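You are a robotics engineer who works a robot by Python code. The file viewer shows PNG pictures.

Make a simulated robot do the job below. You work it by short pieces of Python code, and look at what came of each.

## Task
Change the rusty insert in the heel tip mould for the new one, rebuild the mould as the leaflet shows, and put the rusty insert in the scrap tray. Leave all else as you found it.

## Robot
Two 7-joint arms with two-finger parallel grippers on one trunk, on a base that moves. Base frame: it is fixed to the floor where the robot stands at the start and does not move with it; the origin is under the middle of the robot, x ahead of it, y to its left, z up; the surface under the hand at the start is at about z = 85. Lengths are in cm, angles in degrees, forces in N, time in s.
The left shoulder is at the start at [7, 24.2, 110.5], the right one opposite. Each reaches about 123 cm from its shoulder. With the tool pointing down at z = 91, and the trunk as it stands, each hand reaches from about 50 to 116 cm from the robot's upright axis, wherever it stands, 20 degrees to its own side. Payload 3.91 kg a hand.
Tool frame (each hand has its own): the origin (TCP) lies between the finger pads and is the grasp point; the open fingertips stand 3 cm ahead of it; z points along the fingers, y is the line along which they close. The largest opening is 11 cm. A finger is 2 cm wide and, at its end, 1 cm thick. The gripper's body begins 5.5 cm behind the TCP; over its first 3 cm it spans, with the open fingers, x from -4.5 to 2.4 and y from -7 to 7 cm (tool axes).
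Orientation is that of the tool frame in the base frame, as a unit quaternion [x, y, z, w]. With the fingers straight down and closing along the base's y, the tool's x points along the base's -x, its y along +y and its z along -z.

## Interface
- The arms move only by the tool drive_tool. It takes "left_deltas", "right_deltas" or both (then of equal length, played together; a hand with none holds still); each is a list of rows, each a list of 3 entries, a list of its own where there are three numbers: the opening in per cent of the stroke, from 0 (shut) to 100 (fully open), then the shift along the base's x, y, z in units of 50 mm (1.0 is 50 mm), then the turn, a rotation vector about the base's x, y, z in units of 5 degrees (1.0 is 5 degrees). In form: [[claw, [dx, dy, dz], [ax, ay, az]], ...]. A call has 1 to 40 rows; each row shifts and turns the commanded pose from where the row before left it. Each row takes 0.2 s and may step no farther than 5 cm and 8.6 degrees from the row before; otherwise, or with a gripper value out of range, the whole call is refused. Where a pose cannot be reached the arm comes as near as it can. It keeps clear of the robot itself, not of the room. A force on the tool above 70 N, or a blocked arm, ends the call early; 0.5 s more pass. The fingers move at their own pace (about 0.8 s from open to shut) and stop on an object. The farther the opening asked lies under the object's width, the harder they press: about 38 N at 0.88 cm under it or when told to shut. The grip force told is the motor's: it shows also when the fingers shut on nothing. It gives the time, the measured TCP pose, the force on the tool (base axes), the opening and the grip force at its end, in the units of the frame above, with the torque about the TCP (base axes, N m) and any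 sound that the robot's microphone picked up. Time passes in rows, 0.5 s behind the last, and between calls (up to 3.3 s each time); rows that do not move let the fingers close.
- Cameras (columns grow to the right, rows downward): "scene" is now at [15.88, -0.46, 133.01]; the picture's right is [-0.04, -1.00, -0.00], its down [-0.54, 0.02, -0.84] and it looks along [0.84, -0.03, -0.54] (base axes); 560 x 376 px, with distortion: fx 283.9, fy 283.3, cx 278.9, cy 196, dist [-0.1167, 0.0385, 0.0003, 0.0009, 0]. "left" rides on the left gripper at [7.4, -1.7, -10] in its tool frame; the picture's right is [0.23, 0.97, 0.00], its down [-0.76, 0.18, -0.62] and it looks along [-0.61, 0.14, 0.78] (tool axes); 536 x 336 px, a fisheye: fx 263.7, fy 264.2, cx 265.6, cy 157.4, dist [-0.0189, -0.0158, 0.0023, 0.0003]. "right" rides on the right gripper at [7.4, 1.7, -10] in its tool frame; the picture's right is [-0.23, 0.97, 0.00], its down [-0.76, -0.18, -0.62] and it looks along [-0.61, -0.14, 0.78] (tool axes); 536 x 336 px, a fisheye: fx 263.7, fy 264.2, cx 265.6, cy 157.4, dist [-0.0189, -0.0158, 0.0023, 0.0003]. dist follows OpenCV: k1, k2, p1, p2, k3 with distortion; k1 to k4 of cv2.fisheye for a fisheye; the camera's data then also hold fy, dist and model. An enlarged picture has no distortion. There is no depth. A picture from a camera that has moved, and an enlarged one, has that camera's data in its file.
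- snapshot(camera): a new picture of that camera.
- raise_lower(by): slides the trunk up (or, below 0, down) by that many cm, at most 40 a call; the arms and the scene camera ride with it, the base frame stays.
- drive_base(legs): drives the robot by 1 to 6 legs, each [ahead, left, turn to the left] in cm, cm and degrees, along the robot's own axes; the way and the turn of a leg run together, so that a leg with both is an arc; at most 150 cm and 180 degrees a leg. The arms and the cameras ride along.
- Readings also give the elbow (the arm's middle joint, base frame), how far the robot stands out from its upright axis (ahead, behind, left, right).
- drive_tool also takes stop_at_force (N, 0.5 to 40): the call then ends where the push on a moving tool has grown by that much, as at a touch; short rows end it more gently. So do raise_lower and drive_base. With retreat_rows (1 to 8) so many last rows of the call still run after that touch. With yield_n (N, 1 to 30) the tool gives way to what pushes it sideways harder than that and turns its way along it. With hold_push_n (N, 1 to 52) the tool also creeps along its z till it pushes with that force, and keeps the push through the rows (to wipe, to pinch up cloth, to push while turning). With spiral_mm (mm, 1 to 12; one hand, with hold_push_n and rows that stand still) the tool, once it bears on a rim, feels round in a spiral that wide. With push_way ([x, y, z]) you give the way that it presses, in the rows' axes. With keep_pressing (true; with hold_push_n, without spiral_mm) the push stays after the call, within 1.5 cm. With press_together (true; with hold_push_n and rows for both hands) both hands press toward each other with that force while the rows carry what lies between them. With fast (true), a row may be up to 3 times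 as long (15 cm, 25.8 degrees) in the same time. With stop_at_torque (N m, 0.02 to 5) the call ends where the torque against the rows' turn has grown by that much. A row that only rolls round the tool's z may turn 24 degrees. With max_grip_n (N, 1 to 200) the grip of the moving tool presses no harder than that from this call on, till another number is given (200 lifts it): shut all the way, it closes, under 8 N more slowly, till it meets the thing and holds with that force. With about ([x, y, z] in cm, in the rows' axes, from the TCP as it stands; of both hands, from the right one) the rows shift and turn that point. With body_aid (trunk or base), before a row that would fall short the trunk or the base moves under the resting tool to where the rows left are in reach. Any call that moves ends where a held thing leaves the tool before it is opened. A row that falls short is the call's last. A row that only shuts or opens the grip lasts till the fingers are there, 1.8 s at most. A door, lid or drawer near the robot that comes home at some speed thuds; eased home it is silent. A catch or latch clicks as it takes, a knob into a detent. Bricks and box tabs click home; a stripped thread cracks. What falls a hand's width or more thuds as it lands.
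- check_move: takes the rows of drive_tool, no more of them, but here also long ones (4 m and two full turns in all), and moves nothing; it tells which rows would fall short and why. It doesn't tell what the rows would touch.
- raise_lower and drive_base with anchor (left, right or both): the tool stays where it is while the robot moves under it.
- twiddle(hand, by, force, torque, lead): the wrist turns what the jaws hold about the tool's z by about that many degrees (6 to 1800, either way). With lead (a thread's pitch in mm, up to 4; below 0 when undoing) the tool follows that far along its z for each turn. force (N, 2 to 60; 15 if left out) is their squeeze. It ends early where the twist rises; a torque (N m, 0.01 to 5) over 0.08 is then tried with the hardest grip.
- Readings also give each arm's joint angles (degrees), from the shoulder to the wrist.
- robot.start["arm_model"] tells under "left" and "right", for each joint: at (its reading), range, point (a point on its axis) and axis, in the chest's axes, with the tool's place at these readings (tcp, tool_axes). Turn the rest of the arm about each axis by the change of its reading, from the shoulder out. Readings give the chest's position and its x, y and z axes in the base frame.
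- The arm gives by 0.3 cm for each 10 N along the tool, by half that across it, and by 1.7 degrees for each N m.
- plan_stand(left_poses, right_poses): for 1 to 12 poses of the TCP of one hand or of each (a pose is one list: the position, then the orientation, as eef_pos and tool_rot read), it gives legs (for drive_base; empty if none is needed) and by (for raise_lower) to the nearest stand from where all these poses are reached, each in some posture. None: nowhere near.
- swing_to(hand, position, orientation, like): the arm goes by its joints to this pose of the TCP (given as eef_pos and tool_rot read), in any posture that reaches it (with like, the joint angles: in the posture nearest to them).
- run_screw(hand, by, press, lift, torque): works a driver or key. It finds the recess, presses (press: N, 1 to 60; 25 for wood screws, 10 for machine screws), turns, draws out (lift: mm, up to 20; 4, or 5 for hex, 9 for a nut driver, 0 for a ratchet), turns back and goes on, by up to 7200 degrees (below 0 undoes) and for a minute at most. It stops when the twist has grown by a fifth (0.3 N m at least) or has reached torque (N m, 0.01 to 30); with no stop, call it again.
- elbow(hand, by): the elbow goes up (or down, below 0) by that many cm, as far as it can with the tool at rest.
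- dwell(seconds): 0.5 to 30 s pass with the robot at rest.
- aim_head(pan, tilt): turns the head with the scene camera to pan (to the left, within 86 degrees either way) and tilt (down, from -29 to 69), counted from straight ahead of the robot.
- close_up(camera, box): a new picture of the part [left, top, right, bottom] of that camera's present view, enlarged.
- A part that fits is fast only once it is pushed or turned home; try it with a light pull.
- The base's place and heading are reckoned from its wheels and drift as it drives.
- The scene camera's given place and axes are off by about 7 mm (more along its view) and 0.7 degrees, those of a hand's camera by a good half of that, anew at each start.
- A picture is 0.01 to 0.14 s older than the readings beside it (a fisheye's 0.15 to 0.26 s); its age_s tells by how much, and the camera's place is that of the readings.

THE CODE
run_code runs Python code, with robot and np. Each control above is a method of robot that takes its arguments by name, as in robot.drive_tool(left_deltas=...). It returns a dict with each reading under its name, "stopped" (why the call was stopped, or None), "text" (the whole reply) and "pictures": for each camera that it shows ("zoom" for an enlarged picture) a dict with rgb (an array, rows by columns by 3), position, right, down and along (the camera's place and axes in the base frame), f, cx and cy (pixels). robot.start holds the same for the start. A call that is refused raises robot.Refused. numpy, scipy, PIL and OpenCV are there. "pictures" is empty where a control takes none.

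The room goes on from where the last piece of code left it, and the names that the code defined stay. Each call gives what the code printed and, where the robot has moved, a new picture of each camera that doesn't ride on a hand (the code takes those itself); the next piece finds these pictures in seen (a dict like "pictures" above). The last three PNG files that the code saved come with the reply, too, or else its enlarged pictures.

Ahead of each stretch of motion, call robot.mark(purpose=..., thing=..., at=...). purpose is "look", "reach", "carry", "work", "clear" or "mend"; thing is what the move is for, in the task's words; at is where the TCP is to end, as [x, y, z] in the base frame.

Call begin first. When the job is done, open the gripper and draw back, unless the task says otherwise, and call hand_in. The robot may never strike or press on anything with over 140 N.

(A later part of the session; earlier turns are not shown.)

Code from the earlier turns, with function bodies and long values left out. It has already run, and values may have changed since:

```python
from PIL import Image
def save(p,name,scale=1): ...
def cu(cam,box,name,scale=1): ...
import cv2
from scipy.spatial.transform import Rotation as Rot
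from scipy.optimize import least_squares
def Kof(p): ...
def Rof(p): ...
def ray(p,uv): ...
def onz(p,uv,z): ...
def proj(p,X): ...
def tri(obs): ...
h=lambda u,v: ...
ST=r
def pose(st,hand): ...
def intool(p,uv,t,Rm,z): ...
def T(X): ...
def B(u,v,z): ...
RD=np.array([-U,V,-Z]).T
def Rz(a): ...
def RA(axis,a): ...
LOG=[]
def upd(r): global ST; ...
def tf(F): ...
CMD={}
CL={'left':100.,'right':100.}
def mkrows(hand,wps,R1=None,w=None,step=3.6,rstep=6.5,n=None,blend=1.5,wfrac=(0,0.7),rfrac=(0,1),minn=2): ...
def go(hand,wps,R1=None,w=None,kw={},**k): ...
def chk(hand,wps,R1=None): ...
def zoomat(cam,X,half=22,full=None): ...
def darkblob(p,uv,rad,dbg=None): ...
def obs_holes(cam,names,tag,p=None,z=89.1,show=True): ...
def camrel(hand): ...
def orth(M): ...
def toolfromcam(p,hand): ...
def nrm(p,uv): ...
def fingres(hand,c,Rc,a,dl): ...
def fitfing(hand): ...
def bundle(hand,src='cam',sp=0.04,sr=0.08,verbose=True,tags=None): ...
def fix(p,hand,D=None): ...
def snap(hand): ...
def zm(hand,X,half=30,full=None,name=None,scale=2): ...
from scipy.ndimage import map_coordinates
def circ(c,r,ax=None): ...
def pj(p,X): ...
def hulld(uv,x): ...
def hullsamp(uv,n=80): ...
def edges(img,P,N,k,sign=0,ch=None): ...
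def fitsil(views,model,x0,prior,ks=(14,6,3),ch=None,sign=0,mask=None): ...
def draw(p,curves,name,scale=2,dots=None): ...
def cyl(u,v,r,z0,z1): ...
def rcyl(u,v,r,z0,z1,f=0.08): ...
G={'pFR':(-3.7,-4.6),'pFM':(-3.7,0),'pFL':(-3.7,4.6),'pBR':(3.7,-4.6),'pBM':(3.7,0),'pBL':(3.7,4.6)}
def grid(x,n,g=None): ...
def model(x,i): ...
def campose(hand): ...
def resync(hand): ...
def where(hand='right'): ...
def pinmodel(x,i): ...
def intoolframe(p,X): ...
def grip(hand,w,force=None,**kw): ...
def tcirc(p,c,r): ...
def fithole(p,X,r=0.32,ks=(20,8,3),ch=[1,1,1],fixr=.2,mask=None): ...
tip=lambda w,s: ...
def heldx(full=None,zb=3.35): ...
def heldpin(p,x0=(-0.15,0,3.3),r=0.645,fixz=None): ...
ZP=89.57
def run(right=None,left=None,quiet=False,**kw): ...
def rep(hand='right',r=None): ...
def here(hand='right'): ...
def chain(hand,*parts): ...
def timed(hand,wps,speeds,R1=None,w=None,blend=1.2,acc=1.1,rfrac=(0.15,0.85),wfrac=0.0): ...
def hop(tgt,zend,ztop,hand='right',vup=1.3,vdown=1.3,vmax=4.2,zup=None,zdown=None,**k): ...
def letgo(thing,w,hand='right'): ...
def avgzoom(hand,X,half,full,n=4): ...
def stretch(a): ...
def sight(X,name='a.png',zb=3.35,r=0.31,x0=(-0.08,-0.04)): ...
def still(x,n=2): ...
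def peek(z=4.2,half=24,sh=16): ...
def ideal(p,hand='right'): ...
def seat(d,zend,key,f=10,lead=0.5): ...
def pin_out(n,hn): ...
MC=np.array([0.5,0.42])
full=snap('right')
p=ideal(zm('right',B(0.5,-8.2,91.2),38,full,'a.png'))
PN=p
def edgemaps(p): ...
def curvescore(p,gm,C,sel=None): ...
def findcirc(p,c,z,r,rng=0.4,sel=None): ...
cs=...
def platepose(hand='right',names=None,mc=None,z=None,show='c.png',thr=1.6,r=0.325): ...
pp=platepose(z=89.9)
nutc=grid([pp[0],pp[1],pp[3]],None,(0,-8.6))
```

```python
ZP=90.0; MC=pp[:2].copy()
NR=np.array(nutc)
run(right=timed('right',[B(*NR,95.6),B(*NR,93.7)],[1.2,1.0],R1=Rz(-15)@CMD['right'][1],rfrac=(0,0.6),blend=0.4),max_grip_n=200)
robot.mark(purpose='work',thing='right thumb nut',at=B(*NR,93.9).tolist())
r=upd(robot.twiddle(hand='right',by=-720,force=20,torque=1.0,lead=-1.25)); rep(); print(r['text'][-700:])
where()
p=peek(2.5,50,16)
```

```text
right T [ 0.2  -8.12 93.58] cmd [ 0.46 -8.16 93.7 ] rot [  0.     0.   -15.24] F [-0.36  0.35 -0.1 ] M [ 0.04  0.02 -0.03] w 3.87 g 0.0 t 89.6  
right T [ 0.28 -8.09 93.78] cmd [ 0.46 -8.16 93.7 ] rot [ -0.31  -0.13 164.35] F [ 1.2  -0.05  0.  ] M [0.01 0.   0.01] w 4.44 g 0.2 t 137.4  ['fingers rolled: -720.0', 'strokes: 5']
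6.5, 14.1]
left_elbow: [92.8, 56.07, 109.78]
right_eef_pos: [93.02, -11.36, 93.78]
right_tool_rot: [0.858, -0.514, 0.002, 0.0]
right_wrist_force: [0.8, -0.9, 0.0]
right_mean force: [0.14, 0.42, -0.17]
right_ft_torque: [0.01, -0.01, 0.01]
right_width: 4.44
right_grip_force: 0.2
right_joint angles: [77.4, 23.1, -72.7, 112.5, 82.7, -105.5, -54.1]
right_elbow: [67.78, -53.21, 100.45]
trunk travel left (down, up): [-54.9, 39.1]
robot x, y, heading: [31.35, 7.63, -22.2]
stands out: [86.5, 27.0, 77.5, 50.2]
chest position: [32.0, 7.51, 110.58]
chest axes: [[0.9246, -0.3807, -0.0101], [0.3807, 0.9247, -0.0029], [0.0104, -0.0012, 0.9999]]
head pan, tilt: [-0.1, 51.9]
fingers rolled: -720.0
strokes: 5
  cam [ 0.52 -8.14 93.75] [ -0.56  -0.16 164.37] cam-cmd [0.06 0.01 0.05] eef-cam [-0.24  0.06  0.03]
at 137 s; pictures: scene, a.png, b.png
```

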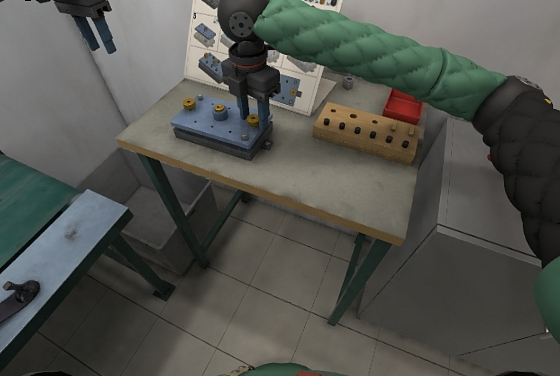

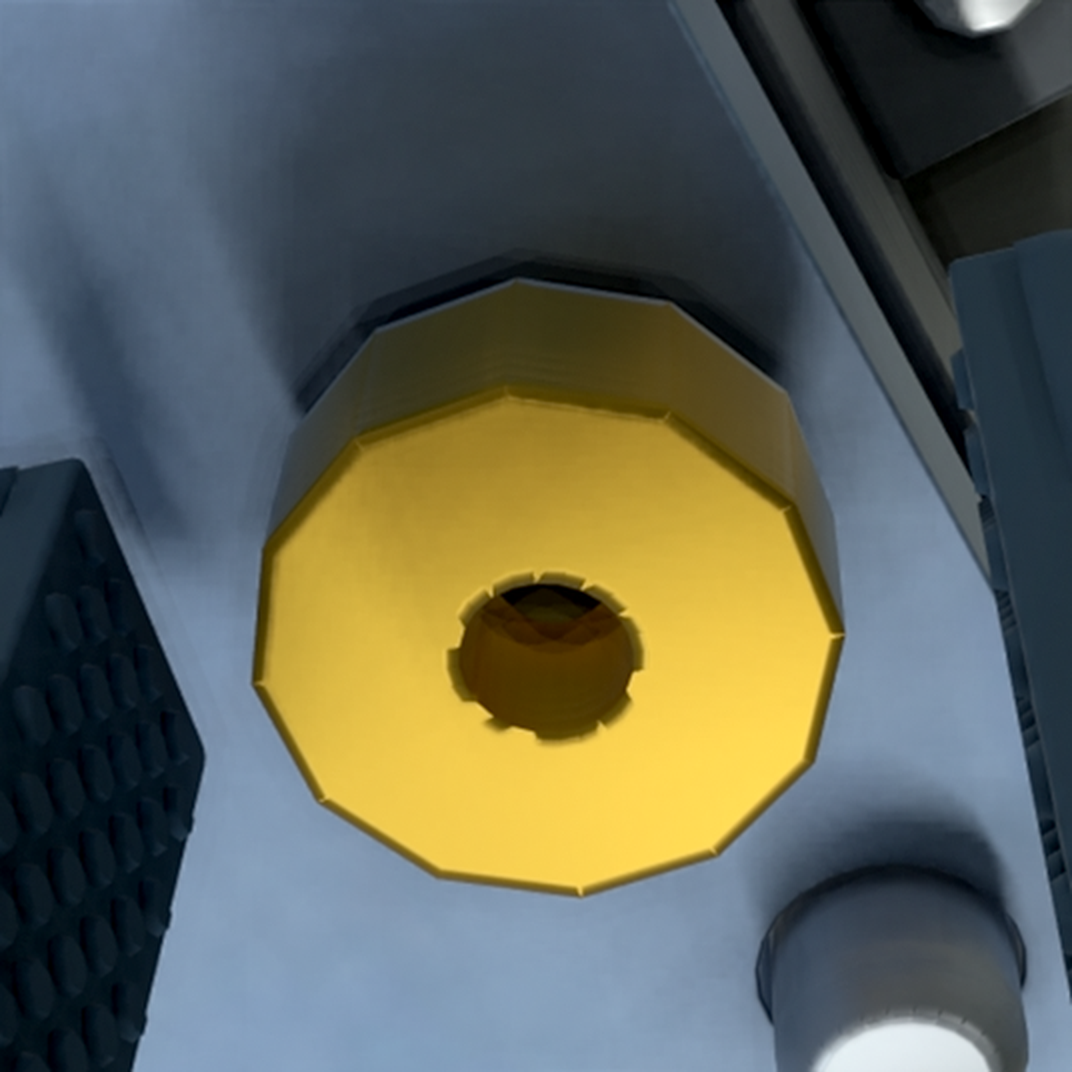

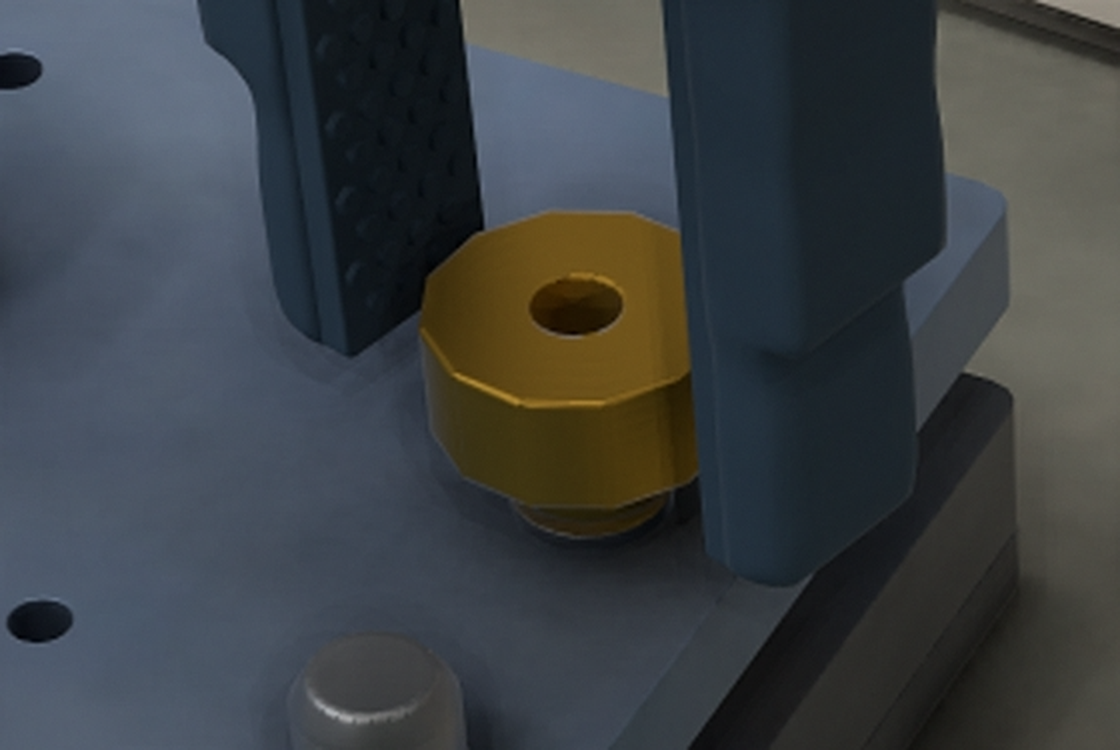

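```python
import time; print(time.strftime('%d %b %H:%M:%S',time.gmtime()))
robot.mark(purpose='work',thing='right thumb nut',at=B(*NR,94.4).tolist())
r=upd(robot.twiddle(hand='right',by=-1800,force=20,torque=1.0,lead=-1.25)); rep(); print(r['text'][-300:])
where()
p=peek(2.5,50,16)
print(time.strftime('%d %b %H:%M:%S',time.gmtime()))
```

```text
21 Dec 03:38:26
right T [ 0.39 -7.96 94.63] cmd [ 0.46 -8.16 93.7 ] rot [   0.      0.   -105.56] F [-0.62 -0.65 -1.  ] M [ 0.01 -0.02  0.02] w 2.73 g 18.0 t 193.0 it has come off its thread and is still held ['fingers rolled: -810.0', 'strokes: 6']
, 7.63, -22.2]
stands out: [86.5, 27.0, 77.7, 50.9]
chest position: [32.08, 7.55, 111.9]
chest axes: [[0.9246, -0.3807, -0.0101], [0.3807, 0.9247, -0.0028], [0.0104, -0.0012, 0.9999]]
head pan, tilt: [-0.1, 51.9]
fingers rolled: -810.0
strokes: 6
stopped: it has come off its thread and is still held
  cam [ 0.55 -8.08 94.62] [  -0.16    0.02 -105.69] cam-cmd [0.08 0.07 0.92] eef-cam [-0.15  0.13  0.01]
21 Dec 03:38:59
at 193 s; pictures: scene, a.png, b.png
```

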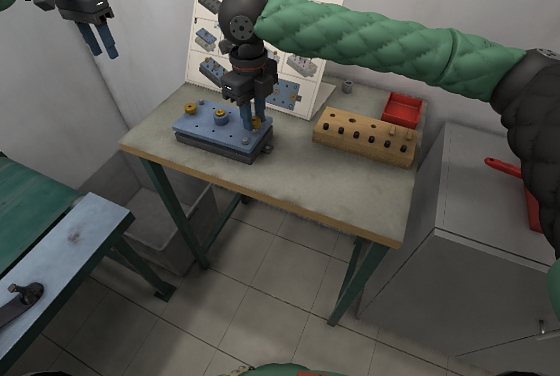

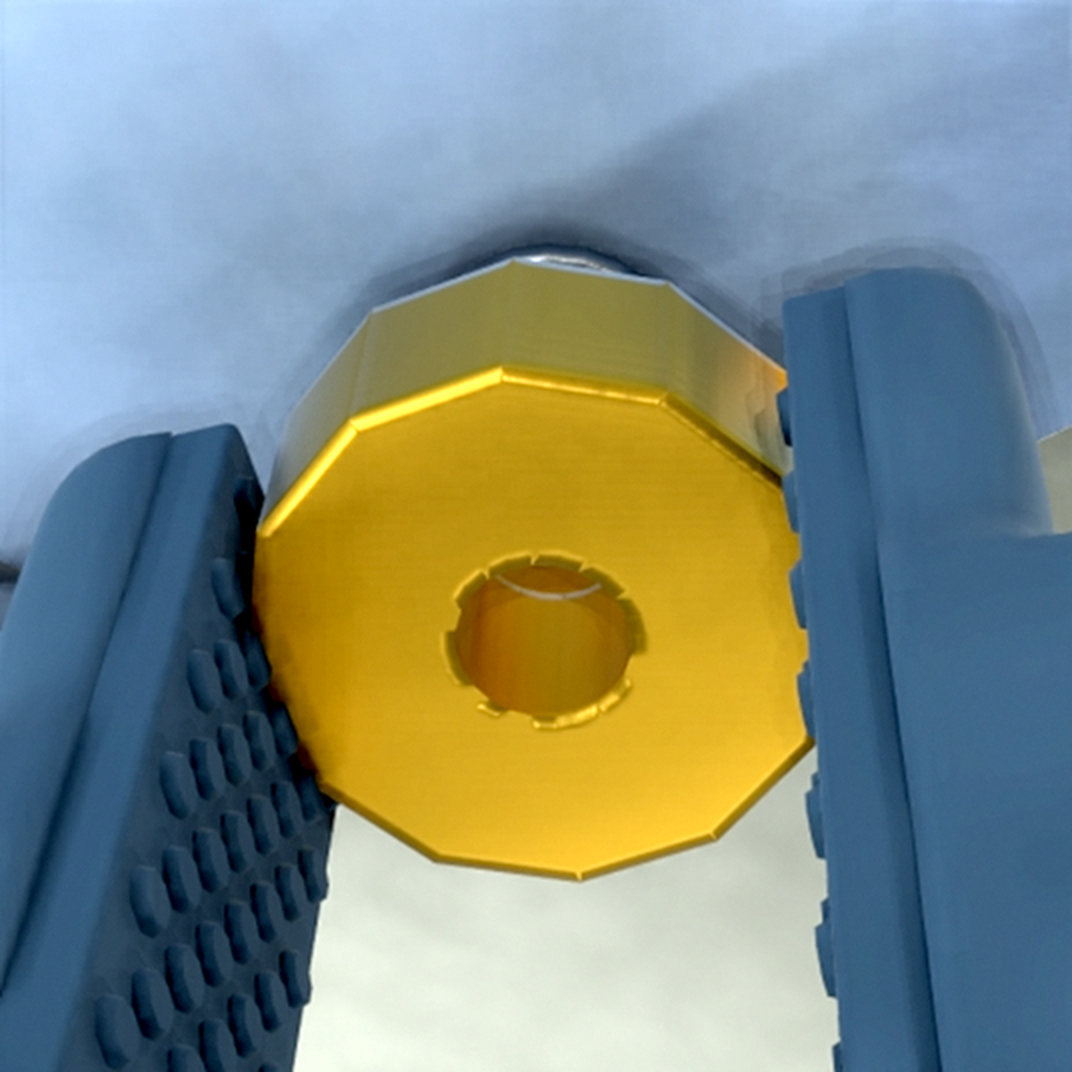

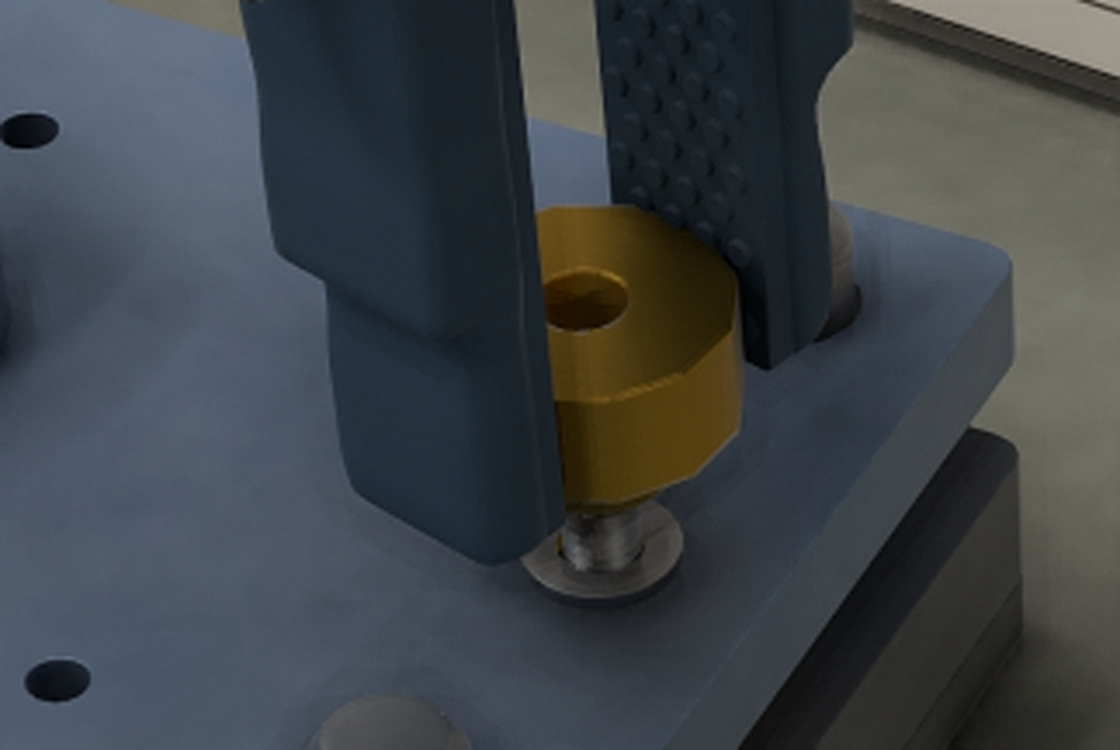

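```python
print(ST['right_joint angles'])
def timed(hand,wps,speeds,R1=None,w=None,blend=1.2,acc=1.1,rfrac=(0.15,0.85),wfrac=0.0,yaw=None,rmax=8.3):
    p0,R0_=CMD[hand]
    if yaw is not None: rv=np.array([0,0,float(yaw)]); R1=Rz(yaw)@R0_
    else:
        R1=R0_ if R1 is None else R1; rv=Rot.from_matrix(R1@R0_.T).as_rotvec(degrees=True)
    A=np.linalg.norm(rv)
    P=np.array([p0]+[np.array(x,float) for x in wps]); seg=np.linalg.norm(np.diff(P,axis=0),axis=1)
    keep=seg>1e-6; P=np.vstack([P[:1],P[1:][keep]]); seg=seg[keep]; speeds=np.array(speeds,float)[keep]
    s=np.r_[0,np.cumsum(seg)]; L=s[-1]; x=np.linspace(0,L,1500); dx=x[1]
    v=speeds[np.clip(np.searchsorted(s,x)-1,0,len(seg)-1)].copy(); v[0]=v[-1]=0.02
    fx=np.clip((x/L-rfrac[0])/(rfrac[1]-rfrac[0]),0,1); a=0.12
    FR=np.where(fx<a,fx**2/(2*a),np.where(fx>1-a,(1-a)-(1-fx)**2/(2*a),fx-a/2))/(1-a)
    v=np.minimum(v,rmax*0.97/np.maximum(np.gradient(FR,dx)*A,1e-6))
    for i in range(1,len(x)): v[i]=min(v[i],np.sqrt(v[i-1]**2+2*acc*dx))
    for i in range(len(x)-2,-1,-1): v[i]=min(v[i],np.sqrt(v[i+1]**2+2*acc*dx))
    tt=np.r_[0,np.cumsum(2*dx/(v[1:]+v[:-1]))]; n=int(np.ceil(tt[-1]))
    def at(q):
        b=min(blend,q,L-q); xs=np.linspace(q-b,q+b,21); return np.array([np.interp(xs,s,P[:,k]).mean() for k in range(3)])
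    xs=np.interp(np.linspace(0,tt[-1],n+1),tt,x); f=xs/L; fr=np.interp(xs,x,FR)
    Q=np.array([at(q) for q in xs]); c0=CL[hand]; c1=c0 if w is None else w/11*100
    rows=[[float(c1 if f[i+1]>wfrac else c0),((Q[i+1]-Q[i])/5).tolist(),(rv*(fr[i+1]-fr[i])/5).tolist()] for i in range(n)]
    return rows,(P[-1],R1),c1
CMD['right']=(B(0.46,-8.16,94.8),Rz(-105.3)@RD); CL['right']=0.
NUTR_OFF=dict(z=94.8,yaw=254.7)
NP={'R':np.array([-3.,-27.]),'L':np.array([-3.,-20.5])}
robot.mark(purpose='carry',thing='right thumb nut',at=B(*NP['R'],88.4).tolist())
x=hop(NP['R'],89.8,97.6,zup=96.3,zdown=94,yaw=-150,rfrac=(0.06,0.95)); print(len(x[0]))
run(right=x,max_grip_n=25)
r=run(right=timed('right',[B(*NP['R'],87.6)],[0.4]),stop_at_force=3); where()
p=peek(3,50,16)
```

```text
[83.1, 24.5, -79.7, 112.4, 86.4, -99.0, -143.5]
24
right T [ -3.14 -26.78  89.52] cmd [ -3.  -27.   89.8] rot [ -0.03   0.42 104.61] F [-0.56 -0.15 -0.9 ] M [-0.01 -0.03 -0.02] w 2.74 g 22.8 t 198.2  
right T [ -3.05 -26.73  88.69] cmd [ -3.   -27.    88.63] rot [  0.02   0.3  104.61] F [-0.36  0.49  0.4 ] M [ 0.04 -0.01  0.  ] w 2.74 g 22.5 t 199.7 stopped in row 5 (right hand): the force on the tool changed by as much as was asked; the  
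  cam [ -3.02 -27.03  88.57] [ -0.01   0.3  104.48] cam-cmd [-0.02 -0.03 -0.06] eef-cam [-0.03  0.3   0.12]
at 200 s; pictures: scene, a.png, b.png
```

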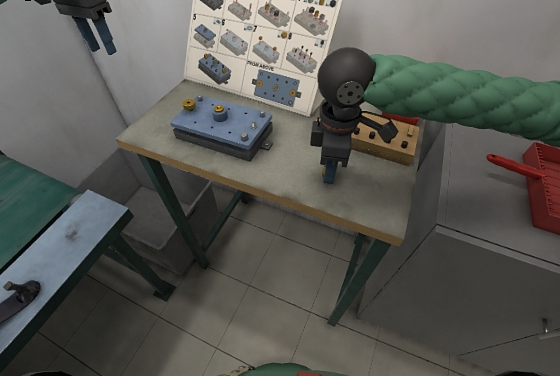

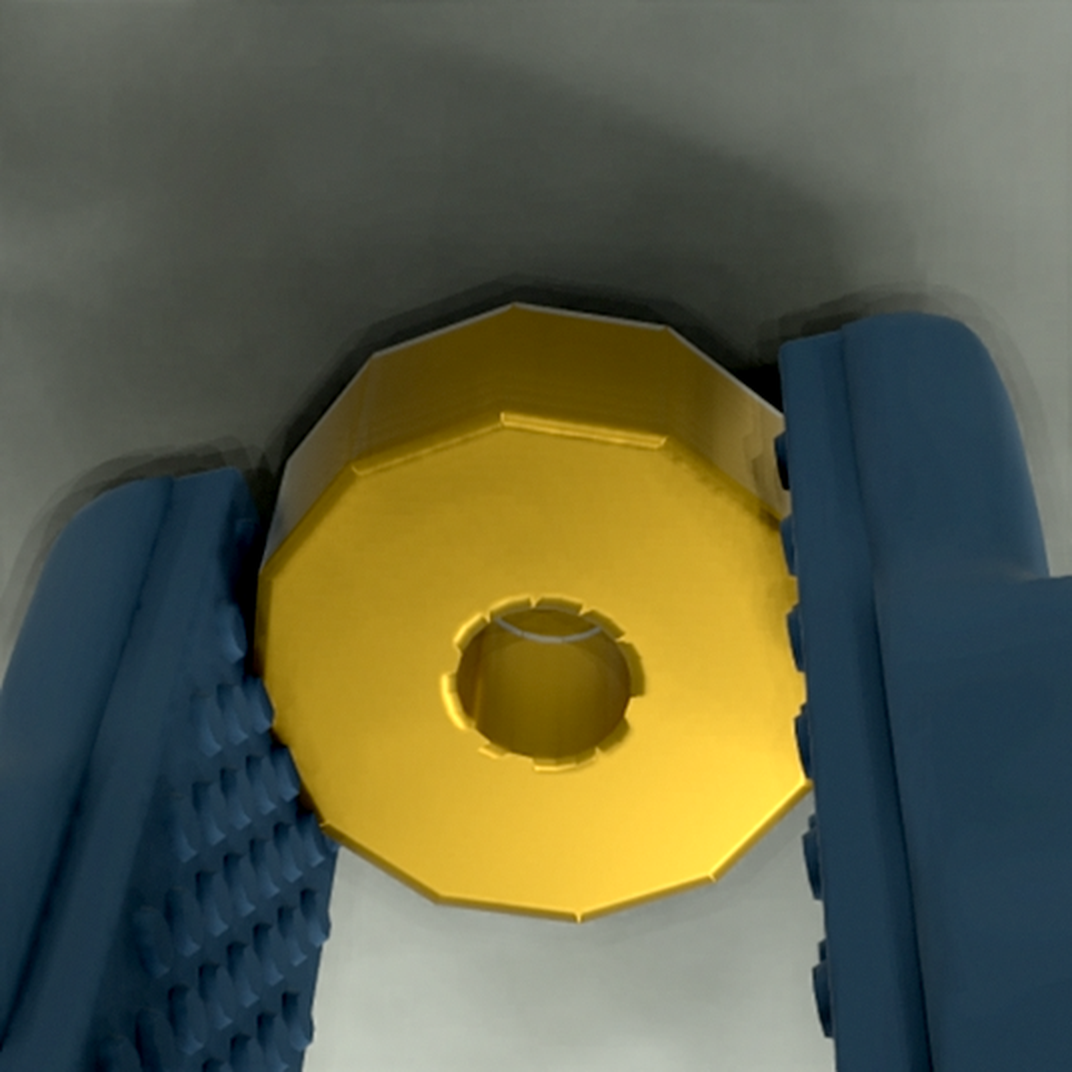

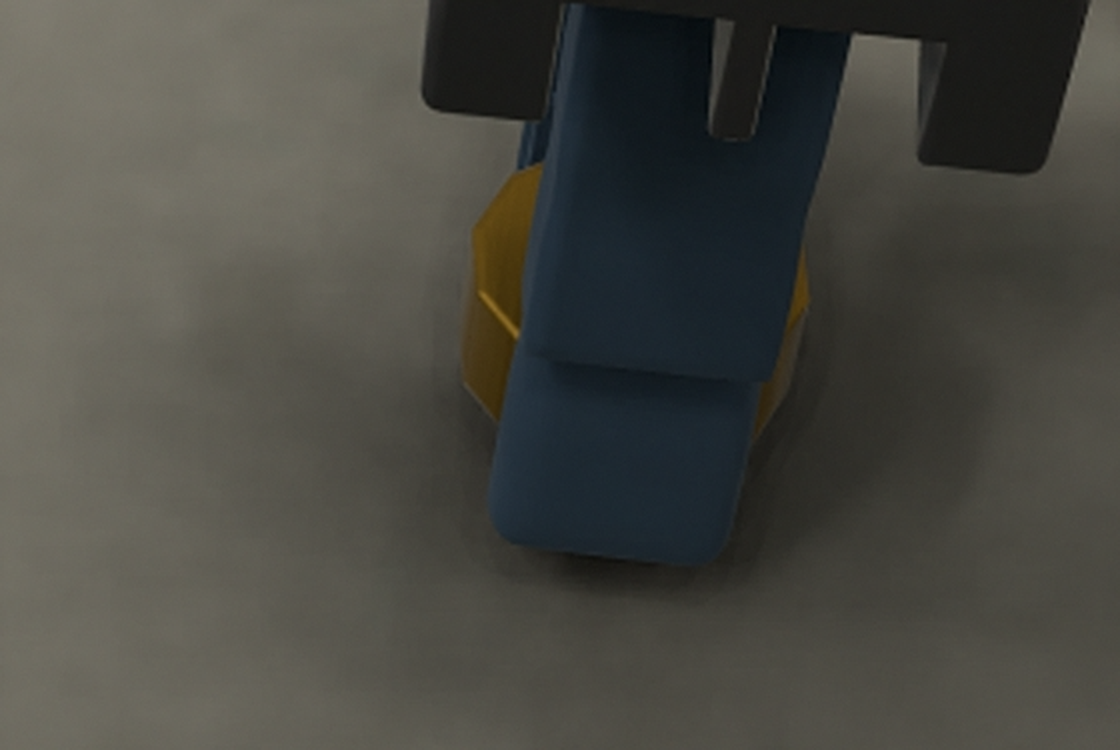

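```python
NUTPOSE={'R':(here().copy(),104.7)}
letgo('right thumb nut',3.9)
NL=np.array(grid([pp[0],pp[1],pp[3]],None,(0,8.6)))
robot.mark(purpose='reach',thing='left thumb nut',at=B(*NL,93.5).tolist())
run(right=still(hop(NL,96.6,98.0,zup=93.5,yaw=-104.7,rfrac=(0.08,0.9)),3)); where()
ZP=89.85
pp=platepose(names=['pFR','pFM','pFL','pBL','pBM','pBR'])
full=snap('right'); PN=ideal(zm('right',B(*NL,91.2),38,full,'a.png'))
```

```text
right T [ -3.03 -26.73  88.58] cmd [ -3.   -27.    88.63] rot [ -0.03   0.42 104.61] F [0.28 0.01 0.4 ] M [-0.04 -0.01 -0.01] w 3.93 g 0.1 t 200.2  
right T [ 0.49  9.16 96.6 ] cmd [ 0.54  9.04 96.6 ] rot [-0.04  0.11 -0.21] F [0.57 0.01 0.2 ] M [-0.04 -0.01  0.  ] w 3.93 g 0.0 t 205.3  
  cam [ 0.6   9.1  96.49] [ 0.04  0.17 -0.25] cam-cmd [ 0.07  0.06 -0.11] eef-cam [-0.12  0.06  0.11]
  plate [ 0.44  0.5  89.77 -0.27] ['pFR', 'pFM', 'pFL', 'pBM', 'pBR'] res [0.15 0.15 0.2  0.48 0.25]
at 205 s; pictures: scene, c.png, a.png
```

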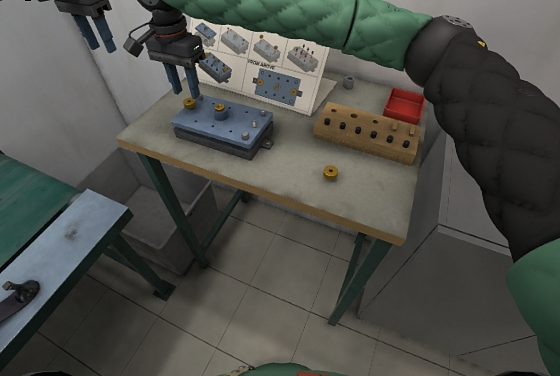

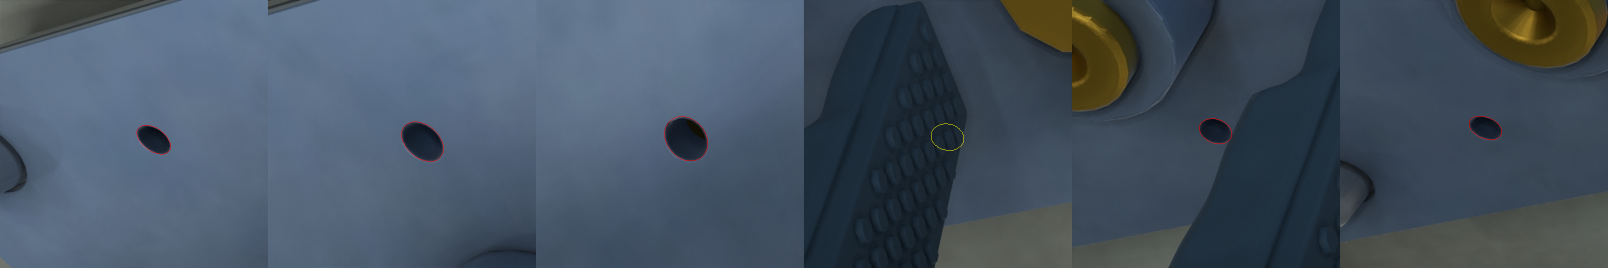

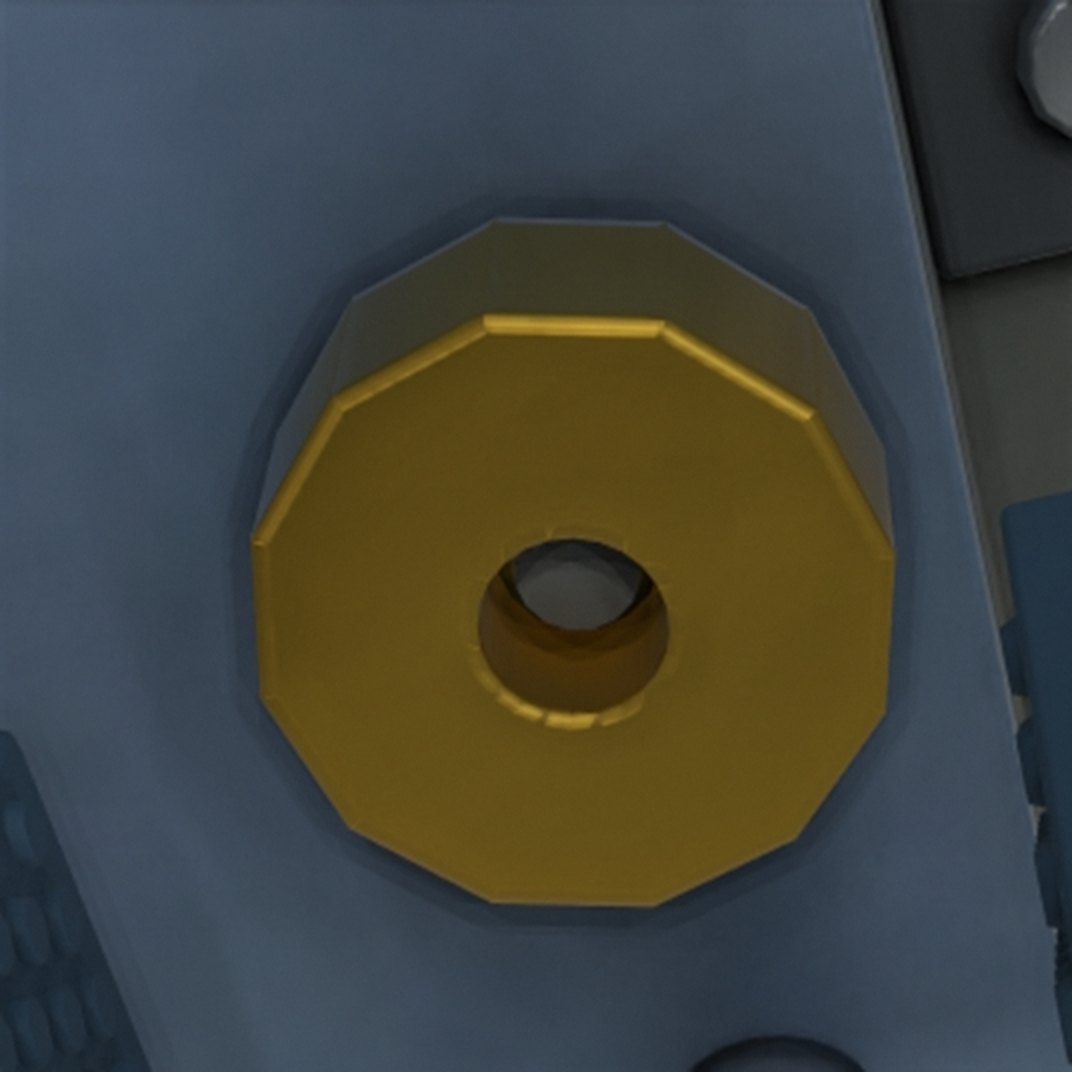

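```python
ZP=pp[2]; MC=pp[:2].copy()
NL=np.array(grid([pp[0],pp[1],pp[3]],None,(0,8.6))); print(NL, T(onz(PN,h(573,625),ZP+2.0)))
run(right=timed('right',[B(*NL,95.4),B(*NL,ZP+3.7)],[1.2,1.0],yaw=-15,rfrac=(0,0.6),blend=0.4),max_grip_n=200)
where(); z0=campose('right')[0][2]
robot.mark(purpose='work',thing='left thumb nut',at=B(*NL,ZP+4.7).tolist())
r=upd(robot.twiddle(hand='right',by=-1800,force=20,torque=1.0,lead=-1.25)); rep(); print(r['text'][-200:],ST['right_joint angles'])
where()
p=peek(2.5,50,16)
```

```text
[0.48 9.1 ] [ 0.5   9.07 91.77]
right T [ 0.37  9.21 93.31] cmd [ 0.48  9.1  93.47] rot [ -0.15   0.06 -15.29] F [0.26 1.   0.5 ] M [-0.04 -0.01  0.04] w 3.93 g 0.0 t 207.2  
  cam [ 0.45  9.26 93.3 ] [ -0.23   0.2  -15.36] cam-cmd [-0.03  0.16 -0.18] eef-cam [-0.08 -0.05  0.01]
right T [ 0.82  9.03 94.4 ] cmd [ 0.48  9.1  93.47] rot [-0.33 -0.56 98.05] F [ 1.11  1.01 -0.4 ] M [-0.01 -0.04  0.02] w 4.45 g 0.0 t 247.4 the arm was blocked (forearm on something outside); the commanded pose is now the measured ['the right forearm leant on something, up to 63 N', 'hardest press of base, trunk or arm so far: 58 N', 'stops so far: 1', 'fingers rolled: -630.0', 'strokes: 4']
rdest press of base, trunk or arm so far: 58 N
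stops so far: 1
stopped: the arm was blocked (forearm on something outside); the commanded pose is now the measured one
fingers rolled: -630.0
strokes: 4 [74.1, 4.2, -67.4, 91.0, 72.2, -110.5, 5.9]
  cam [ 0.87  9.01 94.34] [-0.39 -0.54 98.04] cam-cmd [ 0.39 -0.1   0.87] eef-cam [-0.06  0.02  0.06]
at 247 s; hardest press of base, trunk or arm so far: 58 N; pictures: scene, a.png, b.png
```

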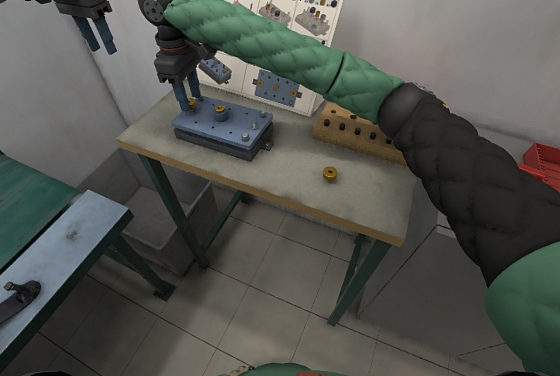

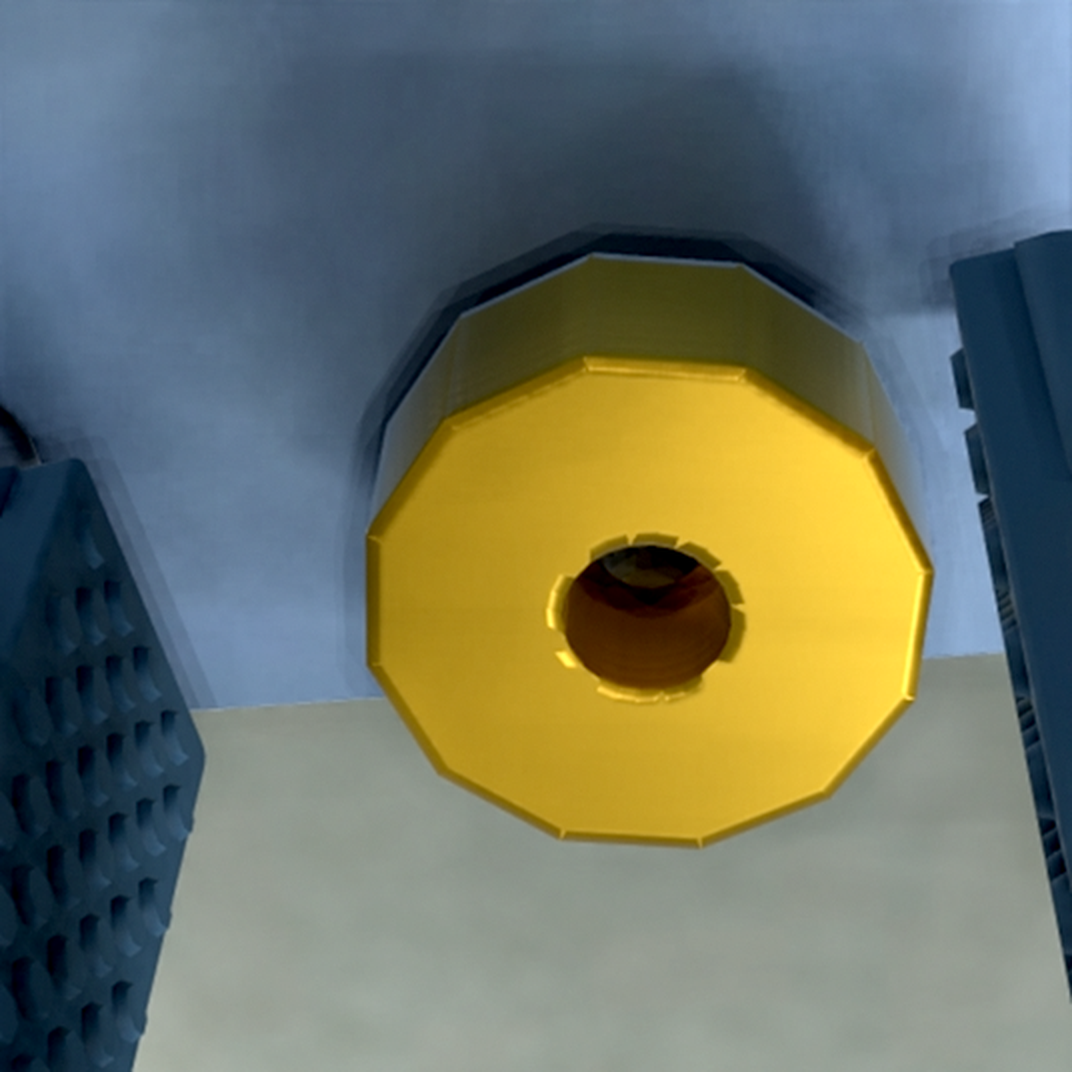

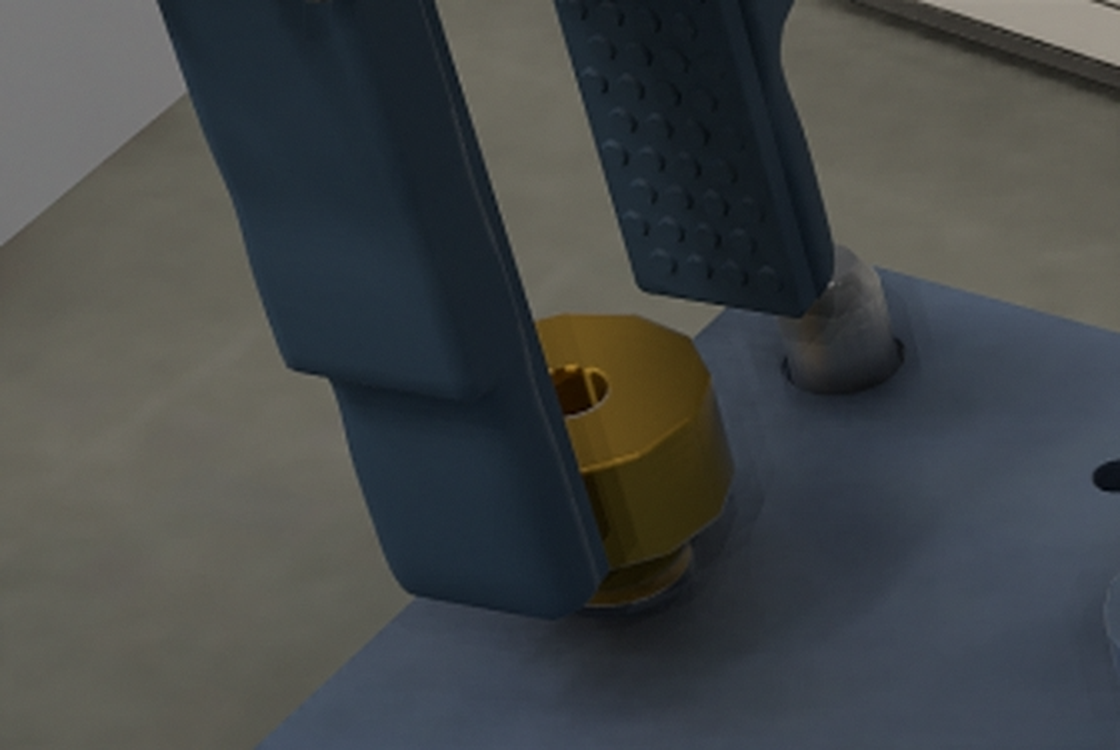

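```python
print(ST['text'])
print('elbow',T(ST['right_elbow']))
for l in LOG[-12:]: print(l['time_s'],T(l['right_elbow']),l['chest position'])
S=robot.snapshot(camera='scene')['pictures']['scene']; save(S,'a.png',2)
cu('scene',[300,70,460,200],'b.png',2)
save(robot.snapshot(camera='right')['pictures']['right'],'c.png',2)
```

```text
time_s: 247.4
left_eef_pos: [121.1, 15.95, 104.16]
left_tool_rot: [0.391, 0.921, -0.001, 0.001]
left_wrist_force: [-0.4, -0.3, -0.5]
left_ft_torque: [0.0, -0.01, 0.02]
left_width: 4.52
left_grip_force: 0.2
left_joint angles: [85.6, 57.5, -69.5, 96.0, 88.9, -106.4, 14.1]
left_elbow: [92.91, 55.78, 109.69]
right_eef_pos: [105.74, 0.1, 94.4]
right_tool_rot: [-0.437, 0.899, -0.004, 0.003]
right_wrist_force: [1.5, -0.1, -0.4]
right_ft_torque: [-0.03, -0.02, 0.02]
right_width: 4.45
right_grip_force: 0.0
right_joint angles: [74.1, 4.2, -67.4, 91.0, 72.2, -110.5, 5.9]
right_elbow: [76.6, -37.75, 97.22]
the right forearm leant on something, up to 63 N
trunk travel left (down, up): [-55.4, 38.6]
robot x, y, heading: [31.34, 7.64, -22.2]
stands out: [86.5, 27.0, 77.6, 32.4]
chest position: [32.11, 7.65, 110.77]
chest axes: [[0.9246, -0.3807, -0.0101], [0.3807, 0.9247, -0.0036], [0.0107, -0.0005, 0.9999]]
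head pan, tilt: [-0.1, 51.9]
hardest press of base, trunk or arm so far: 58 N
stops so far: 1
stopped: the arm was blocked (forearm on something outside); the commanded pose is now the measured one
fingers rolled: -630.0
strokes: 4
elbow [  7.96 -38.2   97.22]
84.4 [ 12.13 -71.54 104.09] [32.03, 7.58, 110.6]
85.2 [ 12.13 -71.54 104.09] [32.01, 7.54, 110.6]
88.3 [ 13.79 -56.04 108.98] [32.0, 7.5, 110.53]
89.6 [ 13.56 -56.34 107.35] [32.0, 7.5, 110.53]
137.4 [ 13.02 -55.27 100.45] [32.0, 7.51, 110.58]
193.0 [ 13.61 -56.1  106.88] [32.08, 7.55, 111.9]
198.2 [ 11.27 -74.69 102.9 ] [32.03, 7.4, 110.69]
199.7 [ 10.84 -75.14 102.45] [32.02, 7.41, 110.68]
200.2 [ 10.89 -74.75 102.34] [32.03, 7.4, 110.68]
205.3 [ 10.35 -40.08 108.66] [32.29, 7.75, 110.41]
207.2 [ 10.41 -40.03 106.82] [32.1, 7.66, 111.05]
247.4 [  7.96 -38.2   97.22] [32.11, 7.65, 110.77]
at 247 s; hardest press of base, trunk or arm so far: 58 N; pictures: a.png, b.png, c.png
```

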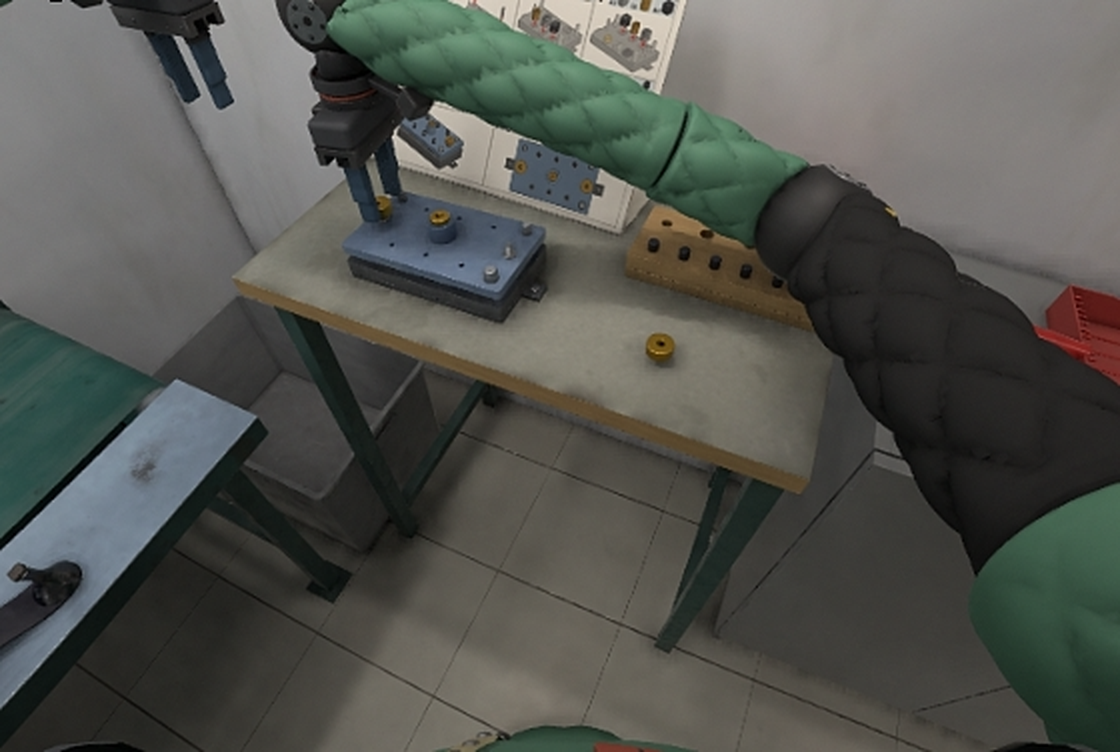

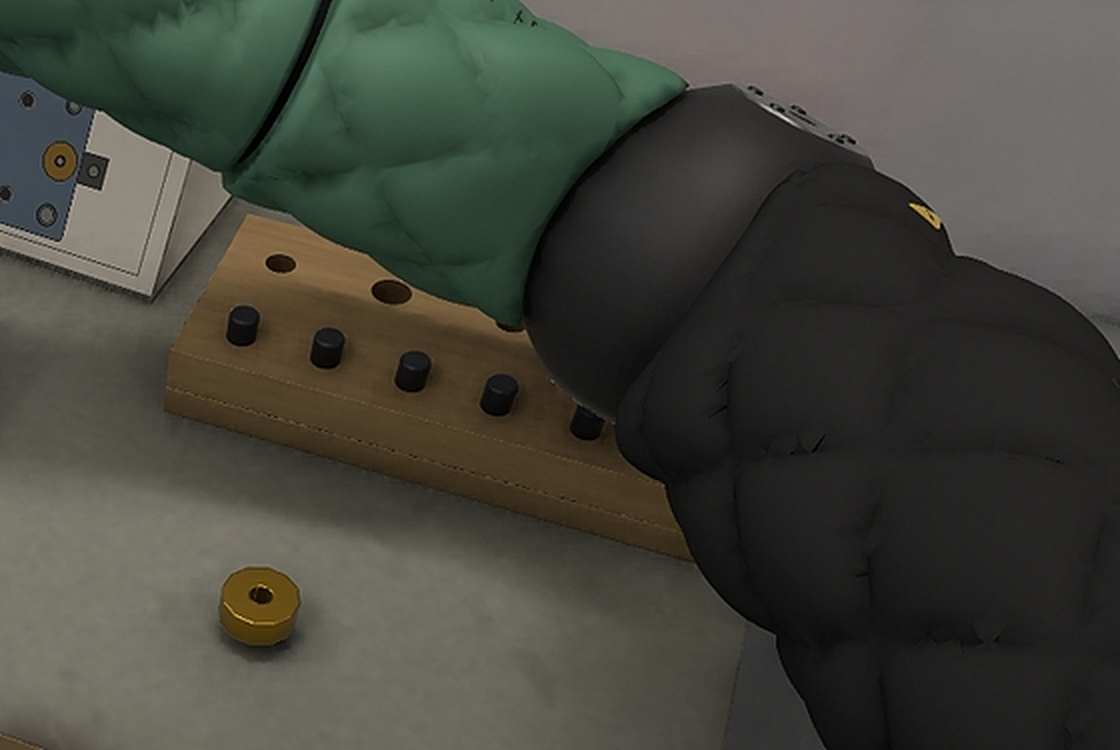

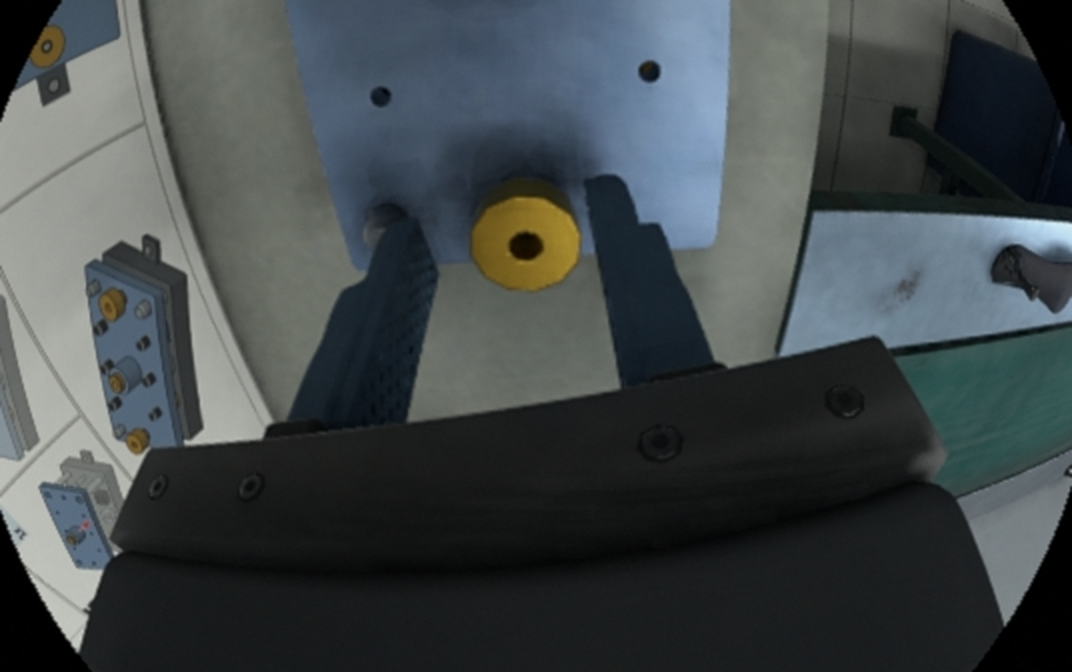

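```python
robot.mark(purpose='mend',thing='right elbow off the wooden block',at=ST['right_eef_pos'])
r=upd(robot.elbow(hand='right',by=14)); rep(); print(T(ST['right_elbow']),ST['right_joint angles'])
r=upd(robot.raise_lower(by=16,anchor='both')); rep(); rep('left'); print(T(ST['right_elbow']),T(ST['left_elbow']),ST['right_joint angles'])
cu('scene',[290,110,440,220],'b.png',2)
```

```text
right T [ 0.83  9.04 94.37] cmd [ 0.48  9.1  93.47] rot [-0.33 -0.56 98.15] F [-0.08  0.35  0.1 ] M [ 0.04 -0.01  0.03] w 4.45 g 0.1 t 248.9  ['the right forearm leant on something, up to 20 N', 'hardest press of base, trunk or arm so far: 58 N', 'stops so far: 1']
[ 10.79 -40.67 111.25] [90.3, 8.0, -87.1, 91.1, 89.3, -92.7, 8.7]
right T [ 0.79  9.01 94.27] cmd [ 0.48  9.1  93.47] rot [-0.38 -0.44 98.15] F [-0.35  0.06 -0.5 ] M [0.01 0.   0.02] w 4.45 g 0.1 t 251.9  ['hardest press of base, trunk or arm so far: 58 N', 'stops so far: 1']
left T [  0.11  31.02 104.27] cmd [ -0.  31. 104.] rot [-0.06 -0.15  0.19] F [-0.36  0.35 -0.7 ] M [-0.04  0.03  0.  ] w 4.52 g 0.0 t 251.9  ['hardest press of base, trunk or arm so far: 58 N', 'stops so far: 1']
[ 10.18 -40.77 119.02] [-50.11  37.8  119.76] [82.2, 7.7, -94.1, 89.5, 81.3, -84.6, 8.2]
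at 252 s; hardest press of base, trunk or arm so far: 58 N; pictures: scene, b.png
```

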